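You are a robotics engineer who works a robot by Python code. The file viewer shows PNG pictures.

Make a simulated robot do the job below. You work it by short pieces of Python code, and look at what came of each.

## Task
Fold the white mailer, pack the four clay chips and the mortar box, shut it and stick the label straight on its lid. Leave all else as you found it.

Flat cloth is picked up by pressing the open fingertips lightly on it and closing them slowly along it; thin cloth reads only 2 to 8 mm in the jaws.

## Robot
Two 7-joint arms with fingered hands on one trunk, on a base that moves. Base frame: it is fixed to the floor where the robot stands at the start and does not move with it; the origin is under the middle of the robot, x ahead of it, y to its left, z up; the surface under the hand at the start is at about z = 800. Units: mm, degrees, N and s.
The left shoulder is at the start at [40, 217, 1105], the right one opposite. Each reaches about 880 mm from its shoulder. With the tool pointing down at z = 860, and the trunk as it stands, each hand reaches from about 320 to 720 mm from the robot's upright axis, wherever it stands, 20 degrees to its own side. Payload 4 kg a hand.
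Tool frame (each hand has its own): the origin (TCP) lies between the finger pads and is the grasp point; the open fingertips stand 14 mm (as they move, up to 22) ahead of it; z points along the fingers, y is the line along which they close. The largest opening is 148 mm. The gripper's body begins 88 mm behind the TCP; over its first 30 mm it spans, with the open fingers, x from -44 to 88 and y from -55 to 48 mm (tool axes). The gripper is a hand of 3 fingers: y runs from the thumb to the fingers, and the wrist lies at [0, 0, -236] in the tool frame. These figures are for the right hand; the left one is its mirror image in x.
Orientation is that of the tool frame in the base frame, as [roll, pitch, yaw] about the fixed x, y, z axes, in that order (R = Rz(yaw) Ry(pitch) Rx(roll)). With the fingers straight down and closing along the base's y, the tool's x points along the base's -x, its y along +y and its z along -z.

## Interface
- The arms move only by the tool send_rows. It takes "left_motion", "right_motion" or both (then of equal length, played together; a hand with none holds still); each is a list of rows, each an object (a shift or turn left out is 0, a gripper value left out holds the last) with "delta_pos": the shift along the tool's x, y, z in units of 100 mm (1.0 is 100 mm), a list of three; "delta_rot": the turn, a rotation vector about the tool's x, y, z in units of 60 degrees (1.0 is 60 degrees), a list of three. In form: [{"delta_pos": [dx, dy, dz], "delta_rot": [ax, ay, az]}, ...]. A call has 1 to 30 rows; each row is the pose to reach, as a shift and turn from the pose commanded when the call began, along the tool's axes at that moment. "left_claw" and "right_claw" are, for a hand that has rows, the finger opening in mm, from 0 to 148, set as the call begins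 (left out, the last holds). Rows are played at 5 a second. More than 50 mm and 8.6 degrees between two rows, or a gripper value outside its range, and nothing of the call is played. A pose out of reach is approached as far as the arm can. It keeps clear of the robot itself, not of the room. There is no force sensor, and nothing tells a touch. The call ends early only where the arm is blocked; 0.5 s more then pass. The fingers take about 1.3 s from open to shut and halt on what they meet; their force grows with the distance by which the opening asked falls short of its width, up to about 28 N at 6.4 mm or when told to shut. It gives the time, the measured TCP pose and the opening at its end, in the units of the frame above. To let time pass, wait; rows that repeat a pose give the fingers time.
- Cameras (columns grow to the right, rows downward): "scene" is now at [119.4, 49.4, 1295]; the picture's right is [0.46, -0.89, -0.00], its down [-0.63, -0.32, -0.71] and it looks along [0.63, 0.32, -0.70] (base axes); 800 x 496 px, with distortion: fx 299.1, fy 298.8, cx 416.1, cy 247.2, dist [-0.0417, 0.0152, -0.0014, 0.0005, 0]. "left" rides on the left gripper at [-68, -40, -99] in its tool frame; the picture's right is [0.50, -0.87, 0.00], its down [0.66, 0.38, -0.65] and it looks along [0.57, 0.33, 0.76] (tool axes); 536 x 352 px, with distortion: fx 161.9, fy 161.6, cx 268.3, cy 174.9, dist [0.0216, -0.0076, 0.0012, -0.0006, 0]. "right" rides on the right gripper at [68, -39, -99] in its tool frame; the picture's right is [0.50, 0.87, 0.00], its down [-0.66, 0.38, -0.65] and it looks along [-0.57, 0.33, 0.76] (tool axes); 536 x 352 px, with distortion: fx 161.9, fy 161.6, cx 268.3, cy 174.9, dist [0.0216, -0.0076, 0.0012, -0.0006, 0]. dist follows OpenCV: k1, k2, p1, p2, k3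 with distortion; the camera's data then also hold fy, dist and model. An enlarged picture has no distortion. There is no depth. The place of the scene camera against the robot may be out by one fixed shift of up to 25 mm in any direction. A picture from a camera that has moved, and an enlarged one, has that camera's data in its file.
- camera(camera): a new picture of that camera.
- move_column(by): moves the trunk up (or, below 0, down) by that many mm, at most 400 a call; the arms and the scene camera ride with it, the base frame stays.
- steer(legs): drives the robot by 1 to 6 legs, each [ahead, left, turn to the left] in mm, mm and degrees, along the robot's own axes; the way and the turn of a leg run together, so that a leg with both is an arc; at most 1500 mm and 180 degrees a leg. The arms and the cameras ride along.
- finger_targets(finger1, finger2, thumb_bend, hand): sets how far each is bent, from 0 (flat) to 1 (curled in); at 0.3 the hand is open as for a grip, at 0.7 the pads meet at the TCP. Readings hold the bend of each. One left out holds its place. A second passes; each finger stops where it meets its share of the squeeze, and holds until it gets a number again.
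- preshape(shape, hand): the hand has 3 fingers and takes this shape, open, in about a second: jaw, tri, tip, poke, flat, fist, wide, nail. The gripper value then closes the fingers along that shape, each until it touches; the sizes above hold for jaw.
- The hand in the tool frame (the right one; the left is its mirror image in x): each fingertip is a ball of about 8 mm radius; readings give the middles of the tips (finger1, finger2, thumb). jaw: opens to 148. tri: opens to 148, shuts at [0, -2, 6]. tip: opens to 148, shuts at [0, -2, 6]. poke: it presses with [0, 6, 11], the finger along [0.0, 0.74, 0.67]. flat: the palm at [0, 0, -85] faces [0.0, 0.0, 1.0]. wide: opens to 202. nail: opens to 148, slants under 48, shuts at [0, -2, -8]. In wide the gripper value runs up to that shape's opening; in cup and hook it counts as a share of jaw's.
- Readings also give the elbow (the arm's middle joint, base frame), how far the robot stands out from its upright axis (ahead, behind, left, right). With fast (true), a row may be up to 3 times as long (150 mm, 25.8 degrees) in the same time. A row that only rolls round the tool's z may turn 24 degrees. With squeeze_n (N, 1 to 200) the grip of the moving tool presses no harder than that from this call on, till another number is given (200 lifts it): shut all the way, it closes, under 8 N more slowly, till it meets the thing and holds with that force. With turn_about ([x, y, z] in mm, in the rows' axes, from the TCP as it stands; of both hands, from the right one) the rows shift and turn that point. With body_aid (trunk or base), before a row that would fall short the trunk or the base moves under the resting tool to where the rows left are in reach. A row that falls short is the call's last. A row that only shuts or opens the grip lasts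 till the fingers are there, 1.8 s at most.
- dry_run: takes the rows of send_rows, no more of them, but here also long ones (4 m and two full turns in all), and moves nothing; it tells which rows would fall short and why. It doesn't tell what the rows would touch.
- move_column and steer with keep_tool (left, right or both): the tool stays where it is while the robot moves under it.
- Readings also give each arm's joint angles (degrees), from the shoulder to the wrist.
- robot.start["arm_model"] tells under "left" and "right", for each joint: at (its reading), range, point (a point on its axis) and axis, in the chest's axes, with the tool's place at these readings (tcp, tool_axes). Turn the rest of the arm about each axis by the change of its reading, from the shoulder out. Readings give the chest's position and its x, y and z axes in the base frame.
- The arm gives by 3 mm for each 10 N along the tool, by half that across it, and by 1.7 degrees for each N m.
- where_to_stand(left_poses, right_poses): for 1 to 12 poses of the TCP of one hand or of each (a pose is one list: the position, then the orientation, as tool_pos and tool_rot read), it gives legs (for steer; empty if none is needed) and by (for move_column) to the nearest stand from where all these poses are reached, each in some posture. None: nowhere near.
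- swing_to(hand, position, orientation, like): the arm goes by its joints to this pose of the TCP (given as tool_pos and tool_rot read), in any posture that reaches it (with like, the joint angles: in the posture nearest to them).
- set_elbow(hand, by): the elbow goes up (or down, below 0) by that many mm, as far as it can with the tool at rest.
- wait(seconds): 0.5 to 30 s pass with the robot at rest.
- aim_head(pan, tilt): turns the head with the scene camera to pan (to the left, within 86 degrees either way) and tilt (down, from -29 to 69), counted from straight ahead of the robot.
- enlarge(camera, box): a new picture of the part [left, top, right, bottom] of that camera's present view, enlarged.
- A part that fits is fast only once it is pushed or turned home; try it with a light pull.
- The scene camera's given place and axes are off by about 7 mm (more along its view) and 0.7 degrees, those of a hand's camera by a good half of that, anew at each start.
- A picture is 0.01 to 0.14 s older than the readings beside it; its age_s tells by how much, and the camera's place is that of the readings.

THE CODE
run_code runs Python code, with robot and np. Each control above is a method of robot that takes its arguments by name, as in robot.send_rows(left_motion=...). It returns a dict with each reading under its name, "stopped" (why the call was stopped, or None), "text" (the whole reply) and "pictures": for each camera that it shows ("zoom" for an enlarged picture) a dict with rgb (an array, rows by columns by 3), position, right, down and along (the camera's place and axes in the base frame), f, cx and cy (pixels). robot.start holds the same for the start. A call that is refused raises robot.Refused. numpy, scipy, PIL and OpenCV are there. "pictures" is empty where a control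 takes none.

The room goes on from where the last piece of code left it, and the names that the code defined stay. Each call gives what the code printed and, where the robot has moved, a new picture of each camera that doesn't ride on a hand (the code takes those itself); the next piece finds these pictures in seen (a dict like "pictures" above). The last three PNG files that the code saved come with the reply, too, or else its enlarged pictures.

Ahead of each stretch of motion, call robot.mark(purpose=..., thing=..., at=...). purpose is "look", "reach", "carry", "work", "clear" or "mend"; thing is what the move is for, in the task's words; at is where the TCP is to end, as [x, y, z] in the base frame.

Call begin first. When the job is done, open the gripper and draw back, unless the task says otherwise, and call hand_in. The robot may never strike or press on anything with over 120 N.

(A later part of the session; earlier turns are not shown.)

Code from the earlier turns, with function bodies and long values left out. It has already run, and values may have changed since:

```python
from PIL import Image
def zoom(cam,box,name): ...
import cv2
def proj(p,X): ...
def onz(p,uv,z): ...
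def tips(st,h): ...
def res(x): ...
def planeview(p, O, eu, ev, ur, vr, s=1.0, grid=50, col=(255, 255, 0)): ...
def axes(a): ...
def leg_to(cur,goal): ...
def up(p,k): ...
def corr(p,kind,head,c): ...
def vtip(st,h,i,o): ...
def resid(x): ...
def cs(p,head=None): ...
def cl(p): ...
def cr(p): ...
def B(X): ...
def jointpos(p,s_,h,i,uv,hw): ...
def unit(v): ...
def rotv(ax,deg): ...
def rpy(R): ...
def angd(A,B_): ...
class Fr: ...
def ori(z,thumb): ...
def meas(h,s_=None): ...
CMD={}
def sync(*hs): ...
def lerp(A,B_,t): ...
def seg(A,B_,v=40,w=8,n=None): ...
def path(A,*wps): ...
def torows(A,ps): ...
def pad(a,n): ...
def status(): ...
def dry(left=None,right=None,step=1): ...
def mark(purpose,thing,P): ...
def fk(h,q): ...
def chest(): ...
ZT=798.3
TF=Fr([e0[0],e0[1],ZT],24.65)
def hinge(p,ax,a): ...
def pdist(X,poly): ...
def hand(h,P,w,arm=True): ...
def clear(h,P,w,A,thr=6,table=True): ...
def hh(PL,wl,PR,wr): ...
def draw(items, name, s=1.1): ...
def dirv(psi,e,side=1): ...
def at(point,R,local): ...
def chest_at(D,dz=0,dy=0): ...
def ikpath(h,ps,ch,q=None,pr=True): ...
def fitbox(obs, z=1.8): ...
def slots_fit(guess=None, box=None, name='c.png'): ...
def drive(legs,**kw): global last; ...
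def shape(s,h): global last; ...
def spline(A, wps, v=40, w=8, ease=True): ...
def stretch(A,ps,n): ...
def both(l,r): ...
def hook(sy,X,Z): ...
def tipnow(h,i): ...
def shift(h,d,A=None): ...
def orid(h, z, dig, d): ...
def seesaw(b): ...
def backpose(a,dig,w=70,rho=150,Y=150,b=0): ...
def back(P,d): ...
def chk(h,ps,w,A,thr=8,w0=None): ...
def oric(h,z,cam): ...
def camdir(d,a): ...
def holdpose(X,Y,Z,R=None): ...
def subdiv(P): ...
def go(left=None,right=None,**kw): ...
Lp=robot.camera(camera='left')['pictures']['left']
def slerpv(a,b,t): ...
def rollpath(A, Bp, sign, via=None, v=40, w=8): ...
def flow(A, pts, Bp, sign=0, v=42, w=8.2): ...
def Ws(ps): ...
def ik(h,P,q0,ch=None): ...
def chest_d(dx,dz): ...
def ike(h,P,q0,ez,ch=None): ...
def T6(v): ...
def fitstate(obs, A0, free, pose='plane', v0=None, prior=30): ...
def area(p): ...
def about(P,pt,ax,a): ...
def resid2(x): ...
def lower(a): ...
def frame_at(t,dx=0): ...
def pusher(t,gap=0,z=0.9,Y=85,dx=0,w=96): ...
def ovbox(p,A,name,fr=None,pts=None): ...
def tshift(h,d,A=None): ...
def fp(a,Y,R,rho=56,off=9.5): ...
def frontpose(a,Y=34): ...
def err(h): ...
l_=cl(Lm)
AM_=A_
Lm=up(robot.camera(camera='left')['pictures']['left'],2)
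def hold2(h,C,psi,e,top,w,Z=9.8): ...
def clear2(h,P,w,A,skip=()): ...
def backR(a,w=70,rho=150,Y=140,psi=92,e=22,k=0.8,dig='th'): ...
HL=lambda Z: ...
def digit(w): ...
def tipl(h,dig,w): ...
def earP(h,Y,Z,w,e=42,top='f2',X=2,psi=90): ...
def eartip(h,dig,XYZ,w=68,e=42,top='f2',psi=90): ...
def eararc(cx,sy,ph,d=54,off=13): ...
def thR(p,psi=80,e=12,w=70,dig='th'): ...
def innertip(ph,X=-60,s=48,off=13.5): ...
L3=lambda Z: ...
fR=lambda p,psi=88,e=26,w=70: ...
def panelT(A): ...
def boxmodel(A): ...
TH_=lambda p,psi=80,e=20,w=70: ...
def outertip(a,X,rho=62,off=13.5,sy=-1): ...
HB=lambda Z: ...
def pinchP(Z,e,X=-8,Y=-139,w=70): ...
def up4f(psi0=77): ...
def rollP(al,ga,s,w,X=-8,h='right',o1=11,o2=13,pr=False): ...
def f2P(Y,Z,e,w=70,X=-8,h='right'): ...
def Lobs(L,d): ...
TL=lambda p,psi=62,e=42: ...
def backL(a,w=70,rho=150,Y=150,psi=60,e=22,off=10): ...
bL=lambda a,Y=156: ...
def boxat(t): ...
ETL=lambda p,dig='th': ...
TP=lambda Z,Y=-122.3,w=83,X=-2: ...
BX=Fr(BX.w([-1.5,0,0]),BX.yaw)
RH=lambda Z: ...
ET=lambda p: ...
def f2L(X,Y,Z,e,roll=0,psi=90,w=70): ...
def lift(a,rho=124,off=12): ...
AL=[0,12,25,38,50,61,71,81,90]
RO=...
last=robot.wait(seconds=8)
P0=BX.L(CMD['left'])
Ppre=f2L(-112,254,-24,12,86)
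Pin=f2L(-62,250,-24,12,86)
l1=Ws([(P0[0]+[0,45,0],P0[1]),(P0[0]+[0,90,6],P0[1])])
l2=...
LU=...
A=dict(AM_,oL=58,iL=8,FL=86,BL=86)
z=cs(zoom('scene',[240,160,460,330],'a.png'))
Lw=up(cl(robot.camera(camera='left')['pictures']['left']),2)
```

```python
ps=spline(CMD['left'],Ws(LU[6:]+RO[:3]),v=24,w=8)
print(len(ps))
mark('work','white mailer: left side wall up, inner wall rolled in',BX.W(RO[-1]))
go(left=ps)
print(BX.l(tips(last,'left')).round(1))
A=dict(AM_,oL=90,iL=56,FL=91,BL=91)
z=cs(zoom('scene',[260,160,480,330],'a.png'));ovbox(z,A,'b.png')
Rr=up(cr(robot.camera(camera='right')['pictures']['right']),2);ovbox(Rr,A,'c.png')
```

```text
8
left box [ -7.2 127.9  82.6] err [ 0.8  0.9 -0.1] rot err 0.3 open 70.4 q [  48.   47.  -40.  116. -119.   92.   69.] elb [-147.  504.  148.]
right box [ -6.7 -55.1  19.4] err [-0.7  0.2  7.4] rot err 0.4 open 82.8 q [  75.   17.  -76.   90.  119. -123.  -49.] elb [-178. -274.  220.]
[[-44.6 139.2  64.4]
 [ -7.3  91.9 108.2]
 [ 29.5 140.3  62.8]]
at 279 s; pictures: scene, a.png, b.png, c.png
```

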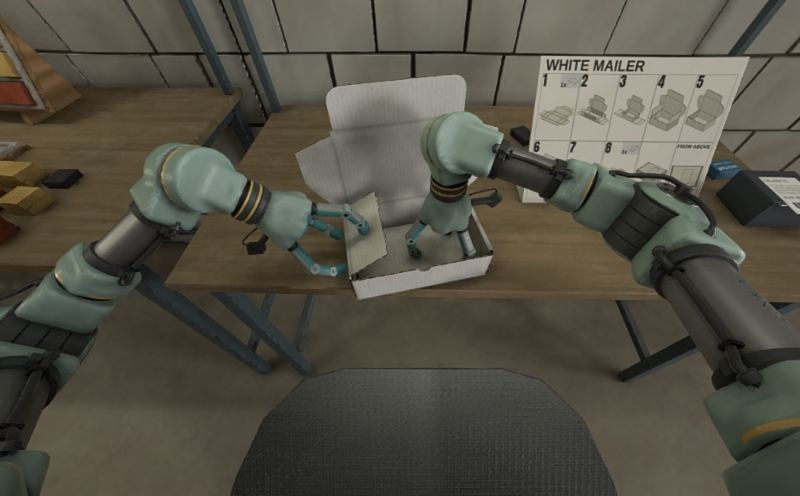

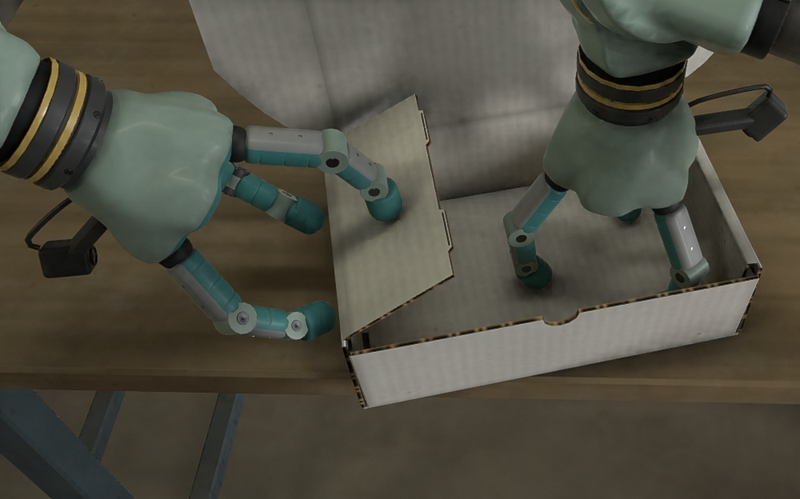

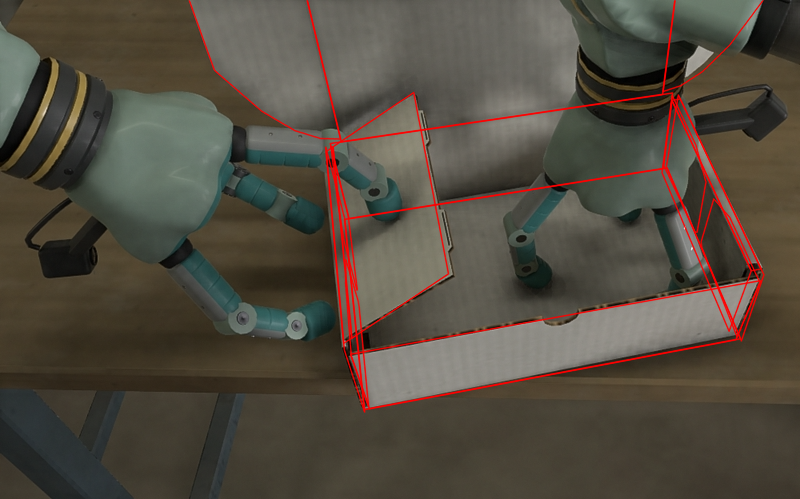

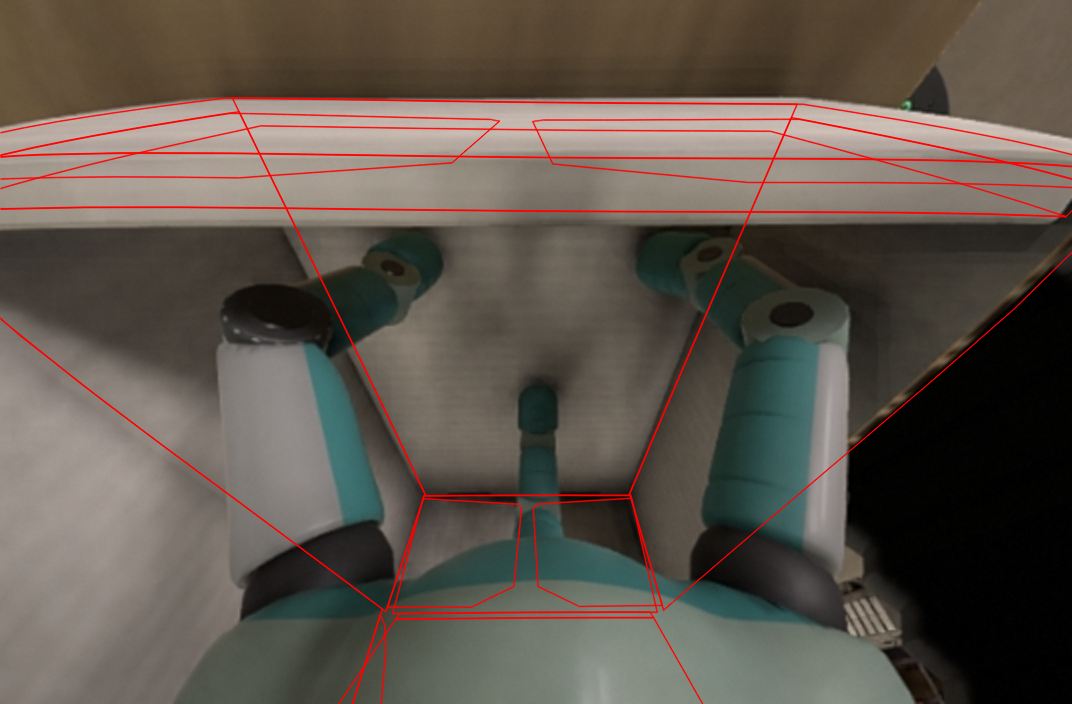

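```python
ps=spline(CMD['left'],Ws(RO[3:]),v=12,w=6)
print(len(ps))
go(left=ps[:4])
print(BX.l(tips(last,'left')).round(1))
z=cs(zoom('scene',[280,180,460,320],'a.png'))
z5=cr(zoom('right',[190,225,340,325],'c.png'))
```

```text
7
left box [ -7.8 120.4  57.4] err [ 0.2 -0.5  1.3] rot err 0.2 open 70.1 q [  65.   41.  -59.  114. -134.  109.   73.] elb [-95. 455. 194.]
right box [ -6.7 -55.5  19.3] err [-0.7 -0.2  7.3] rot err 0.5 open 82.8 q [  75.   17.  -76.   90.  119. -124.  -49.] elb [-179. -273.  218.]
[[-45.2 137.9  44.7]
 [ -8.7  78.7  66.9]
 [ 28.9 139.1  43.6]]
at 280 s; pictures: scene, a.png, c.png
```

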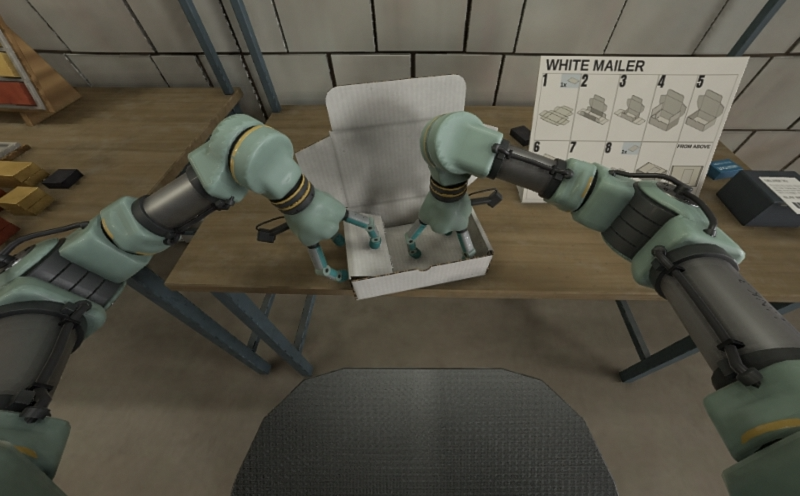

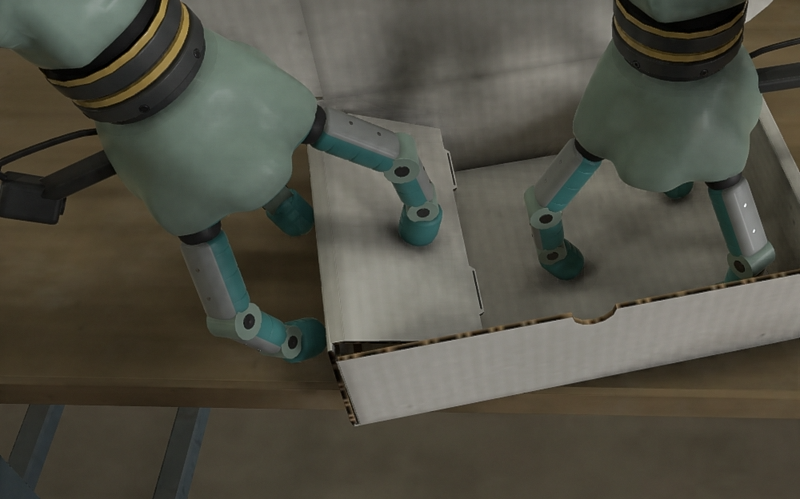

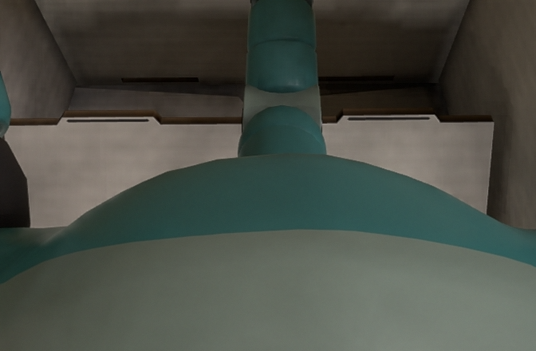

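```python
pinL=lambda Z,e,Y,w,X=-7:hold2('left',(X,Y),90,e,'f2',w,Z)
go(left=ps[4:],show=False)
mark('work','white mailer: press the left inner wall out against the ears',BX.W(pinL(21,88,135,17)))
go(left=Ws([pinL(28,87,138,52),pinL(23,88,135.5,42)]),lc=42,squeeze_n=200)
print(last['left_bend'],BX.l(tips(last,'left')).round(1),last['left_fingertips'])
z=cs(zoom('scene',[300,190,440,310],'a.png'))
z5=cr(zoom('right',[190,225,340,325],'c.png'))
```

```text
left box [ -7.  121.7  30.5] err [0.  0.4 1. ] rot err 0.2 open 45.4 q [  74.   33.  -75.  108. -142.  121.   73.] elb [-63. 398. 226.]
right box [ -6.5 -55.6  19.4] err [-0.5 -0.4  7.4] rot err 0.5 open 83.3 q [  75.   17.  -76.   91.  119. -124.  -49.] elb [-179. -273.  218.]
[0.61, 0.58, 0.58] [[-29.  135.6  25. ]
 [ -7.8  89.8  25.4]
 [ 16.8 135.1  24.7]] [[-23.2, 12.0, 5.1], [27.1, 16.4, 6.2], [0.0, -27.4, 5.3]]
at 283 s; pictures: scene, a.png, c.png
```

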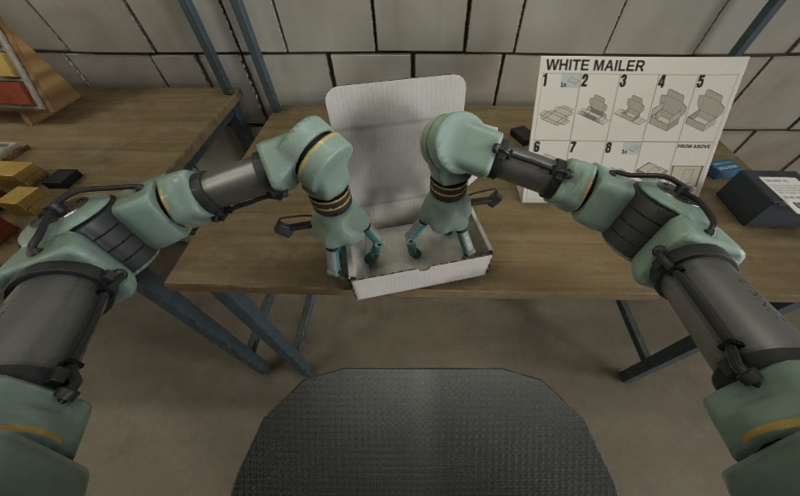

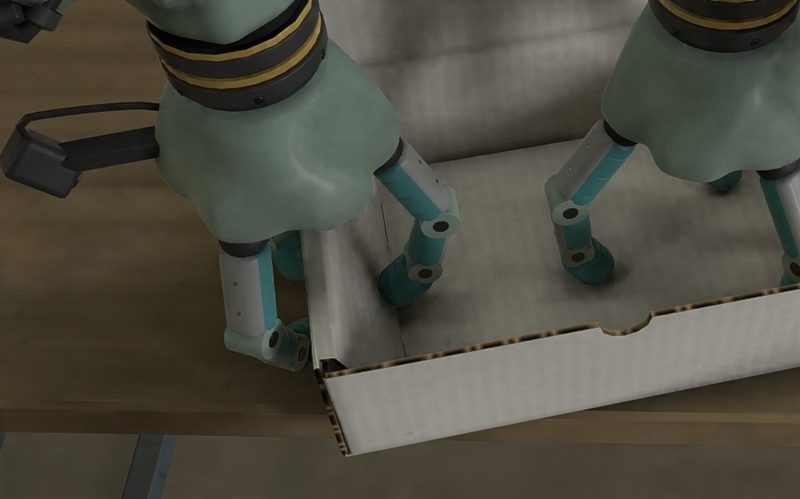

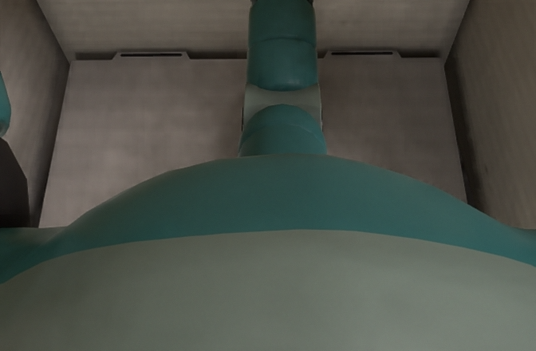

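```python
go(left=Ws([pinL(22,88,135.5,30),pinL(21,88,135.5,18),pinL(21,88,135.5,18)]),lc=8)
print(last['left_bend'],BX.l(tips(last,'left')).round(1),last['left_fingertips'])
z=cs(zoom('scene',[300,190,440,310],'a.png'))
z5=cr(zoom('right',[190,225,340,325],'c.png'))
```

```text
left box [ -6.1 125.2  28.4] err [ 0.9 -2.   1.1] rot err 0.5 open 36.2 q [  74.   34.  -75.  108. -142.  120.   73.] elb [-68. 405. 223.]
right box [ -6.8 -55.8  19.2] err [-0.8 -0.5  7.2] rot err 0.8 open 82.7 q [  75.   17.  -76.   90.  119. -124.  -49.] elb [-179. -273.  218.]
[0.7, 0.6, 0.62] [[-15.2 134.3  27.5]
 [ -6.3  97.4  25.4]
 [ 10.  134.5  26.2]] [[-12.4, 3.3, 0.5], [23.9, 13.9, 4.2], [-0.1, -18.7, 1.8]]
at 286 s; pictures: scene, a.png, c.png
```

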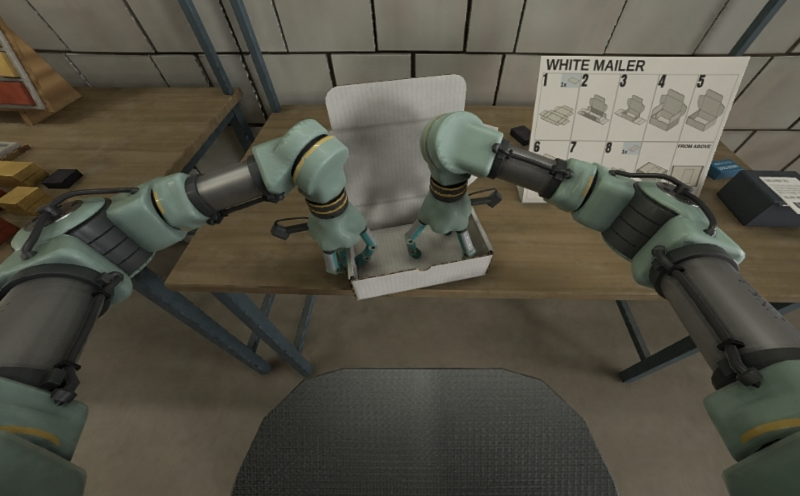

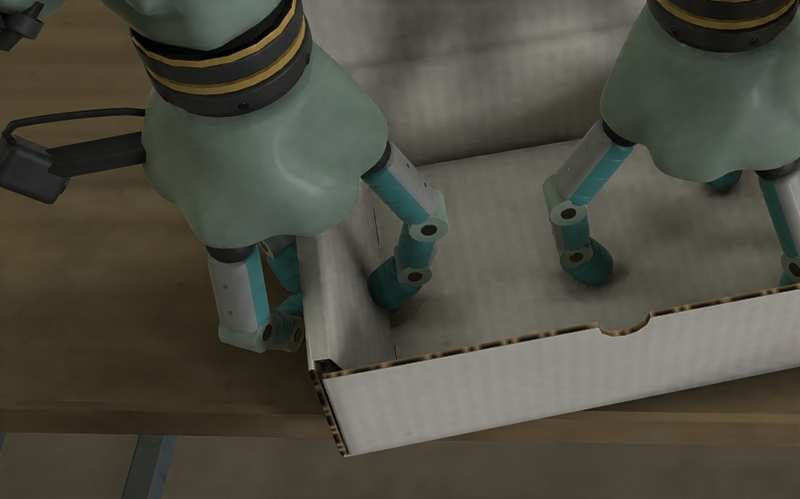

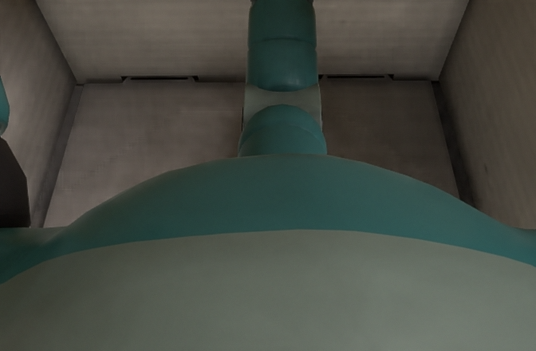

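```python
ps=[shift('left',[0,-1,-4]),shift('left',[0,-1,-8]),shift('left',[0,-1,-9]),shift('left',[0,-1,-7]),shift('left',[0,-1,-7])]
go(left=ps,lc=0)
print(last['left_bend'],BX.l(tips(last,'left')).round(1),last['left_fingertips'])
z=cs(zoom('scene',[300,190,440,310],'a.png'))
z5=cr(zoom('right',[190,225,340,325],'c.png'))
```

```text
left box [ -6.  127.3  26.1] err [1.  1.1 5.8] rot err 0.4 open 26.1 q [  74.   34.  -75.  108. -142.  120.   74.] elb [-67. 407. 224.]
right box [ -6.6 -55.1  19.2] err [-0.6  0.2  7.2] rot err 0.7 open 82.8 q [  75.   17.  -76.   90.  119. -124.  -49.] elb [-176. -274.  216.]
[0.74, 0.69, 0.65] [[ -7.1 132.7  30.1]
 [ -7.  113.6  24.6]
 [  3.2 132.5  25.5]] [[-5.1, -1.7, -4.2], [11.3, 7.8, 2.0], [0.1, -10.5, 0.5]]
at 287 s; pictures: scene, a.png, c.png
```

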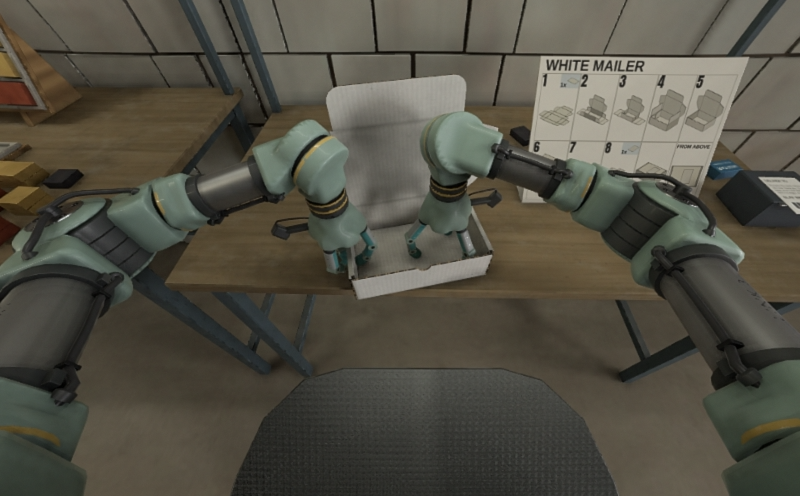

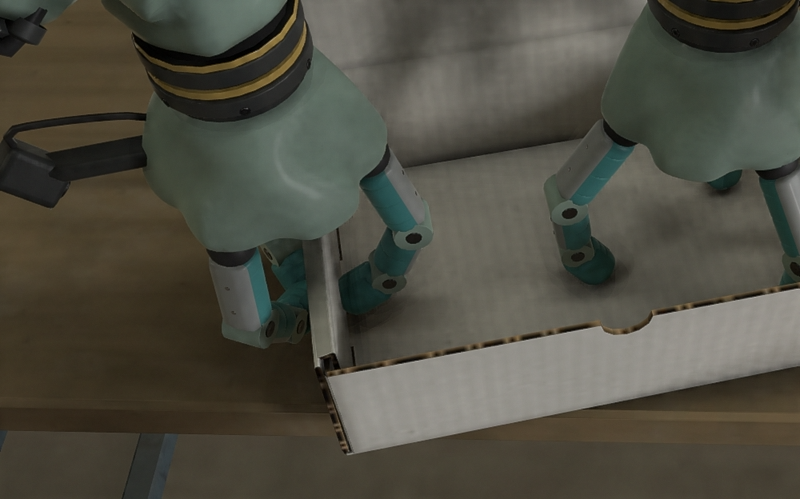

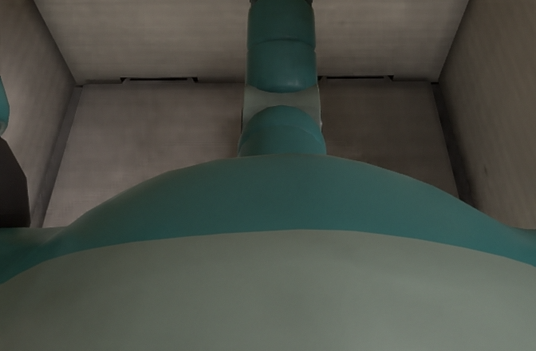

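```python
P0=BX.L(CMD['left'])
ps=Ws([(P0[0]+[0,0,6],P0[1]),(P0[0]+[0,1,12],P0[1]),(P0[0]+[0,2,45],P0[1]),(P0[0]+[0,8,85],P0[1]),(P0[0]+[-5,35,112],P0[1])])
mark('clear','white mailer: let go of the left wall',ps[-1])
go(left=ps,lc=70)
z=cs(zoom('scene',[320,205,420,305],'a.png'))
z5=cr(zoom('right',[190,225,340,325],'b.png'))
z6=cs(zoom('scene',[480,40,800,260],'c.png'))
```

```text
left box [-12.7 160.4 132.6] err [-0.7 -0.8  0.3] rot err 0.1 open 70.5 q [  86.   38.  -72.  112. -135.  131.   68.] elb [-65. 432. 295.]
right box [ -6.3 -55.5  19.2] err [-0.3 -0.3  7.2] rot err 0.7 open 83.4 q [  75.   17.  -76.   90.  119. -124.  -49.] elb [-177. -274.  223.]
at 289 s; pictures: scene, a.png, b.png, c.png
```

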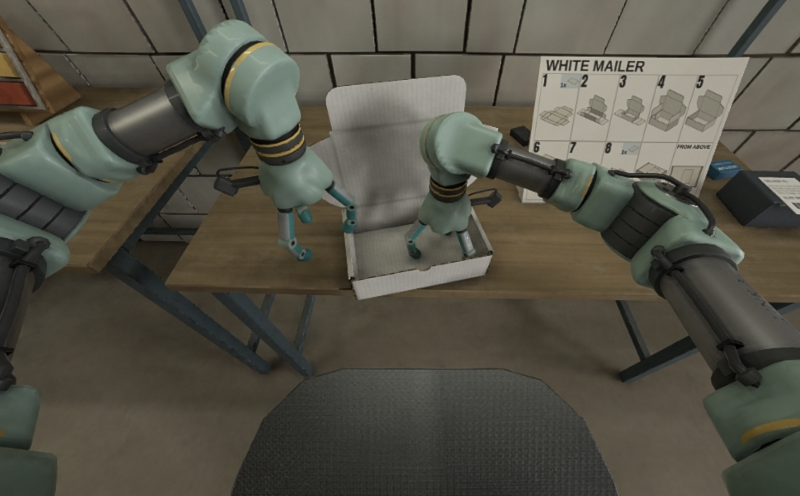

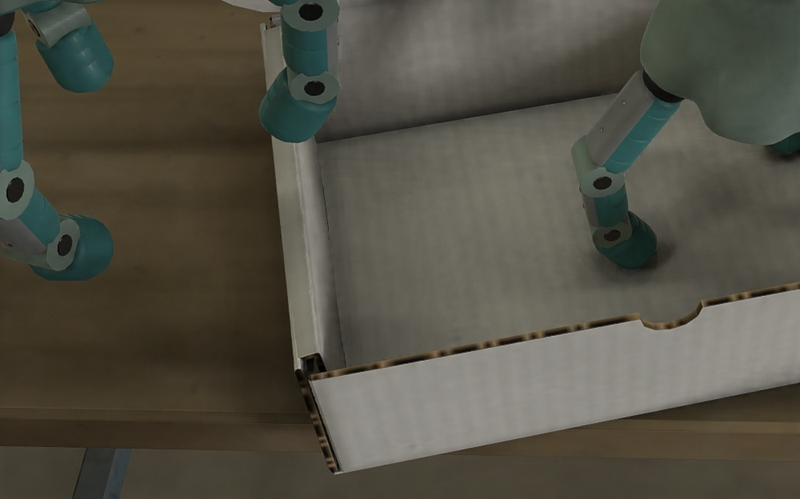

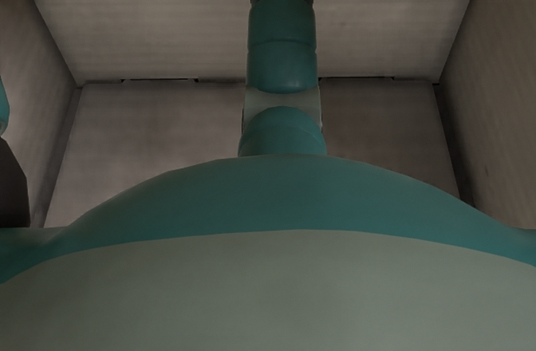

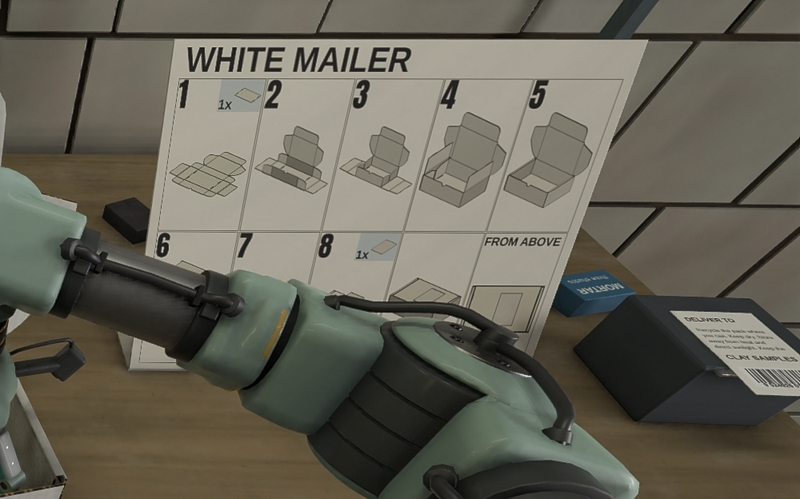

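```python
AM_.update(oL=90,iL=180,sL=90,FL=90,BL=90)
T_=lambda p,uv,z=0:TF.l(onz(p,uv,ZT+z)[0]).round()
print('sheet BL',T_(z6,(130,371)),'cam',TF.l(z6['position']).round())
print('chip',T_(z6,(128,212),14))
print('mortar top',[T_(z6,uv,30) for uv in ((560,277),(600,270),(637,293),(588,303))],'bottom',T_(z6,(570,316)))
print('disp',[T_(z6,uv) for uv in ((574,350),(636,421),(752,426))])
print('table right edge',T_(z6,(590,226)),T_(z6,(640,285)),'back',T_(z6,(10,154)))
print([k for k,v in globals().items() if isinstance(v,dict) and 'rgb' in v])
print(robot.start['pictures'].keys(), [(k,TF.l(p['position']).round()) for k,p in robot.start['pictures'].items()])
```

```text
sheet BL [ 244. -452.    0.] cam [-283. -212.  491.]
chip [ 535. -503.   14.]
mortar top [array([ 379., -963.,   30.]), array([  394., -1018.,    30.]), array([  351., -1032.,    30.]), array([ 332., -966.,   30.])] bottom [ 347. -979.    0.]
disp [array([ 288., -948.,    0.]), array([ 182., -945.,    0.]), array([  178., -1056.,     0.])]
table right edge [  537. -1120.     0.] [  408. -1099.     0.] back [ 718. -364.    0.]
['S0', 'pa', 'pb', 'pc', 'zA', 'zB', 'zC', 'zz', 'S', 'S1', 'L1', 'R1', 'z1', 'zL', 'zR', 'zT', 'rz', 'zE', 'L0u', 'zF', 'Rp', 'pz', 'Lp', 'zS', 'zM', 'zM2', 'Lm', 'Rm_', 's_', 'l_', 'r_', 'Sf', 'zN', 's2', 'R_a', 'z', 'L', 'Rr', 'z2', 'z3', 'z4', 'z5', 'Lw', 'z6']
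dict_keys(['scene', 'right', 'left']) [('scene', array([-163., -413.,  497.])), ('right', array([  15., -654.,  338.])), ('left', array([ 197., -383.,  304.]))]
at 289 s; pictures: none, as the robot has not moved
```

```python
for k,v_ in list(globals().items()):
    if isinstance(v_,dict) and 'rgb' in v_ and 'position' in v_:
        uv=proj(v_,TF.w([540,-650,0]))[0];print(k,v_['rgb'].shape,TF.l(v_['position']).round(),round(v_['f']),uv.round())
Image.fromarray(up(robot.start['pictures']['left'],2)['rgb']).save('a.png');Image.fromarray(up(robot.start['pictures']['right'],2)['rgb']).save('b.png');Image.fromarray(up(robot.start['pictures']['scene'],1.5)['rgb']).save('c.png')
```

```text
S0 (496, 800, 3) [-163. -413.  497.] 299 [511. 200.]
pa (499, 800, 3) [-163. -413.  497.] 1342 [1081.   46.]
pb (499, 800, 3) [-163. -413.  497.] 1160 [-159.    2.]
pc (351, 536, 3) [ 197. -383.  304.] 219 [-10000. -10000.]
zA (499, 800, 3) [-163. -413.  497.] 1526 [2039. -102.]
zB (499, 800, 3) [-163. -413.  497.] 1719 [1829.  237.]
zC (499, 800, 3) [-163. -413.  497.] 1549 [1396. -104.]
zz (499, 800, 3) [-171.    4.  483.] 858 [1084.  144.]
S (496, 800, 3) [-288.  114.  491.] 299 [674. 137.]
S1 (496, 800, 3) [-171.    4.  483.] 299 [656. 154.]
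L1 (352, 536, 3) [137. 235. 305.] 162 [-10000. -10000.]
R1 (352, 536, 3) [ 91. -90. 337.] 162 [-60. 110.]
z1 (499, 800, 3) [-171.    4.  483.] 1038 [421. 158.]
zL (499, 800, 3) [-171.    4.  483.] 1343 [1777.  -54.]
zR (499, 800, 3) [-171.    4.  483.] 1343 [1188.  -54.]
zT (499, 800, 3) [-171.    4.  483.] 1099 [1164.  252.]
rz (702, 1072, 3) [ 91. -90. 337.] 601 [-715.  174.]
zE (499, 800, 3) [-171.    4.  483.] 500 [1094.  111.]
L0u (704, 1072, 3) [ 197. -383.  304.] 324 [-10000. -10000.]
zF (499, 800, 3) [-171.    4.  483.] 734 [1042. -246.]
Rp (352, 536, 3) [ -81. -104.   69.] 162 [-10000. -10000.]
pz (499, 800, 3) [-171.    4.  483.] 846 [1067.   30.]
Lp (352, 536, 3) [ 96. 224. 250.] 162 [259.  -8.]
zS (499, 800, 3) [-350.   -0.  481.] 1074 [ 33. 238.]
zM (499, 800, 3) [-287.    6.  490.] 734 [917.  15.]
zM2 (499, 800, 3) [-424.   -1.  481.] 612 [813. -49.]
Lm (704, 1072, 3) [ 82. 178. 121.] 324 [900.   3.]
Rm_ (704, 1072, 3) [ 112. -145.   59.] 324 [-10000. -10000.]
s_ (499, 800, 3) [-412.    3.  488.] 815 [960. -29.]
l_ (704, 1072, 3) [ 87. 131. 102.] 324 [904. 177.]
r_ (704, 1072, 3) [  -9. -339.   67.] 324 [-10000. -10000.]
Sf (496, 800, 3) [-412.    3.  488.] 299 [622. 115.]
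zN (499, 800, 3) [-425.   -3.  480.] 1007 [942. 177.]
s2 (499, 800, 3) [-411.    5.  489.] 1007 [1006.  189.]
R_a (704, 1072, 3) [ 111. -145.   57.] 324 [-10000. -10000.]
z (499, 800, 3) [-283. -212.  491.] 1482 [1392. -346.]
L (351, 536, 3) [182. 142.  49.] 495 [778.  96.]
Rr (704, 1072, 3) [ 111. -331.  120.] 324 [-10000. -10000.]
z2 (499, 800, 3) [-289.    4.  490.] 1973 [2269. -232.]
z3 (499, 800, 3) [-289.    4.  490.] 1971 [1337. -465.]
z4 (499, 800, 3) [-289.  115.  488.] 1822 [ 672. -305.]
z5 (351, 536, 3) [ 112. -331.  119.] 578 [-10000. -10000.]
Lw (704, 1072, 3) [-94.  92.  45.] 324 [616. 277.]
z6 (499, 800, 3) [-283. -212.  491.] 660 [234. 221.]
at 289 s; pictures: a.png, b.png, c.png
```

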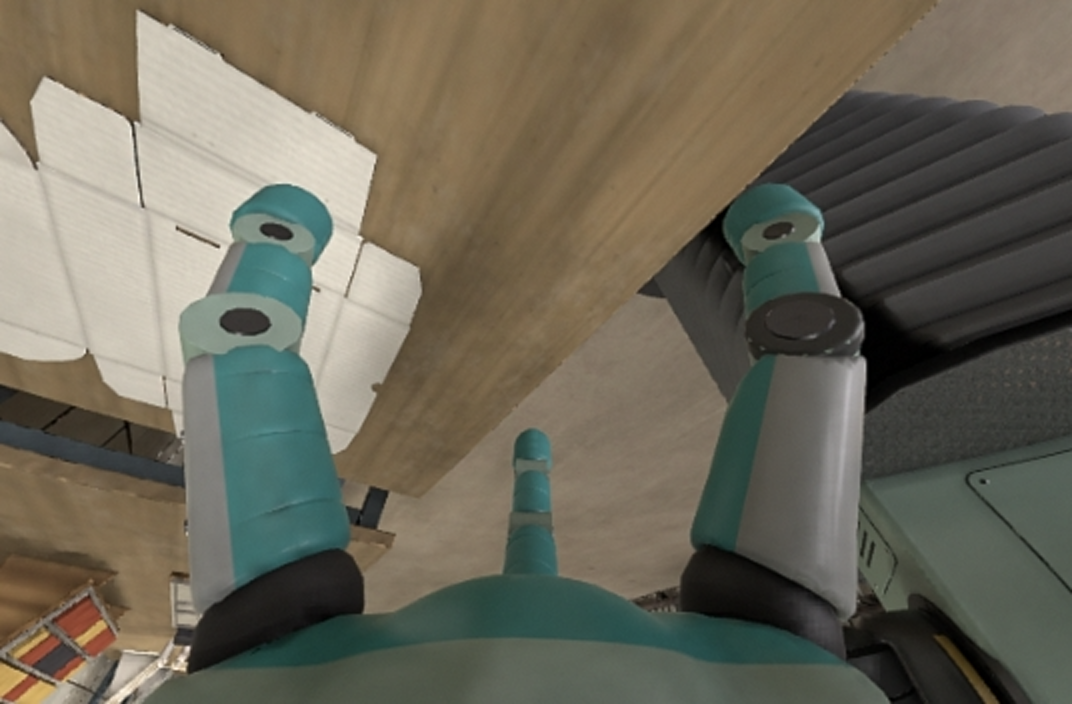

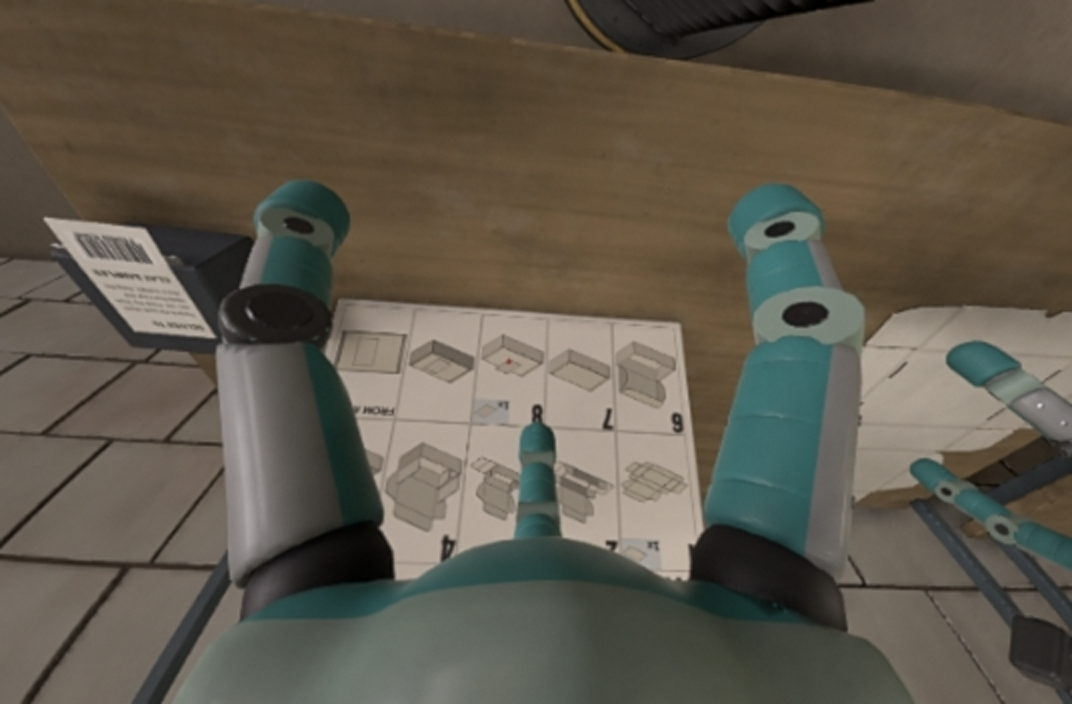

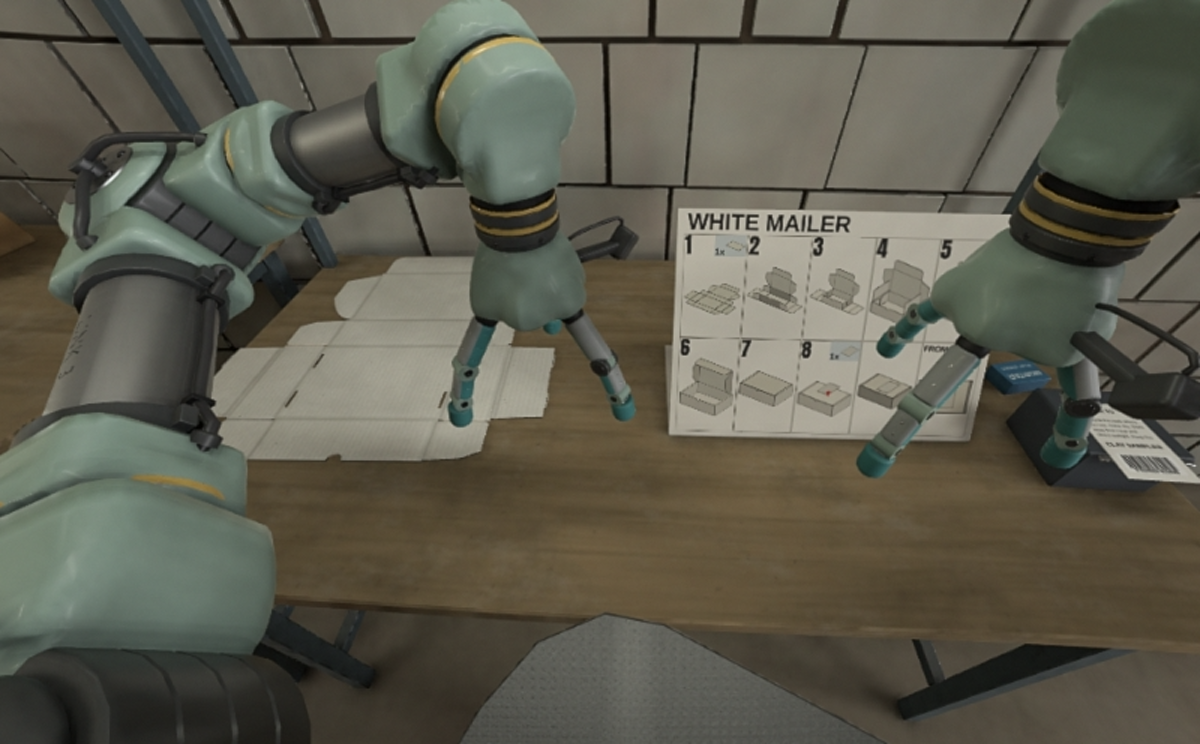

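```python
ims=[]
for p in (Lm,l_,up(Lp,2)):
    uv=proj(p,TF.w([[535,-503,0],[540,-700,0]]));c=uv.mean(0).astype(int);print(uv.round())
    x0=int(np.clip(c[0]-110,0,1072-220));y0=int(np.clip(c[1]-80,0,704-160));print(x0,y0)
    ims.append(cv2.resize(p['rgb'][y0:y0+160,x0:x0+220],None,fx=2.4,fy=2.4,interpolation=cv2.INTER_CUBIC))
Image.fromarray(np.hstack(ims)).save('a.png')
L=cl(robot.camera(camera='left')['pictures']['left']);Image.fromarray(up(L,2)['rgb']).save('b.png')
print(last['text'])
```

```text
[[942. -69.]
 [887.  23.]]
804 0
[[950. 121.]
 [892. 191.]]
811 76
[[479. -10.]
 [529. -16.]]
394 0
t: 288.7
left_tool_pos: [146.1, 465.5, 930.9]
left_tool_rot: [179.0, -1.7, -21.9]
left_opening: 70.5
left_shape: jaw
left_bend: [0.51, 0.51, 0.51]
left_fingertips: [[-37.8, 22.1, 6.6], [37.4, 22.9, 5.5], [0.2, -42.5, 6.0]]
left_joint angles: [85.8, 38.3, -71.7, 111.8, -134.7, 130.6, 68.2]
left_elbow: [-63.3, 646.7, 1093.2]
right_tool_pos: [284.5, 299.6, 817.5]
right_tool_rot: [179.3, -0.2, -82.0]
right_opening: 83.4
right_shape: wide
right_bend: [0.48, 0.48, 0.47]
right_fingertips: [[43.4, 25.1, 5.6], [-42.7, 25.2, 6.8], [0.1, -50.0, 4.9]]
right_joint angles: [74.8, 16.7, -75.9, 90.2, 118.8, -123.6, -48.8]
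right_elbow: [285.6, 22.7, 1021.6]
left joints allow a turn about the tool's z of: [250.0, -120.0]
trunk travel left (down, up): [-273.0, 232.0]
robot x, y, heading: [-190.4, 118.1, 25.8]
stands out: [588.0, 276.0, 493.0, 362.0]
chest position: [-189.0, 121.3, 1103.1]
chest axes: [[0.901, 0.4338, -0.0031], [-0.4338, 0.901, -0.0008], [0.0025, 0.002, 1.0]]
head pan, tilt: [0.0, 52.0]
at 289 s; pictures: a.png, b.png
```

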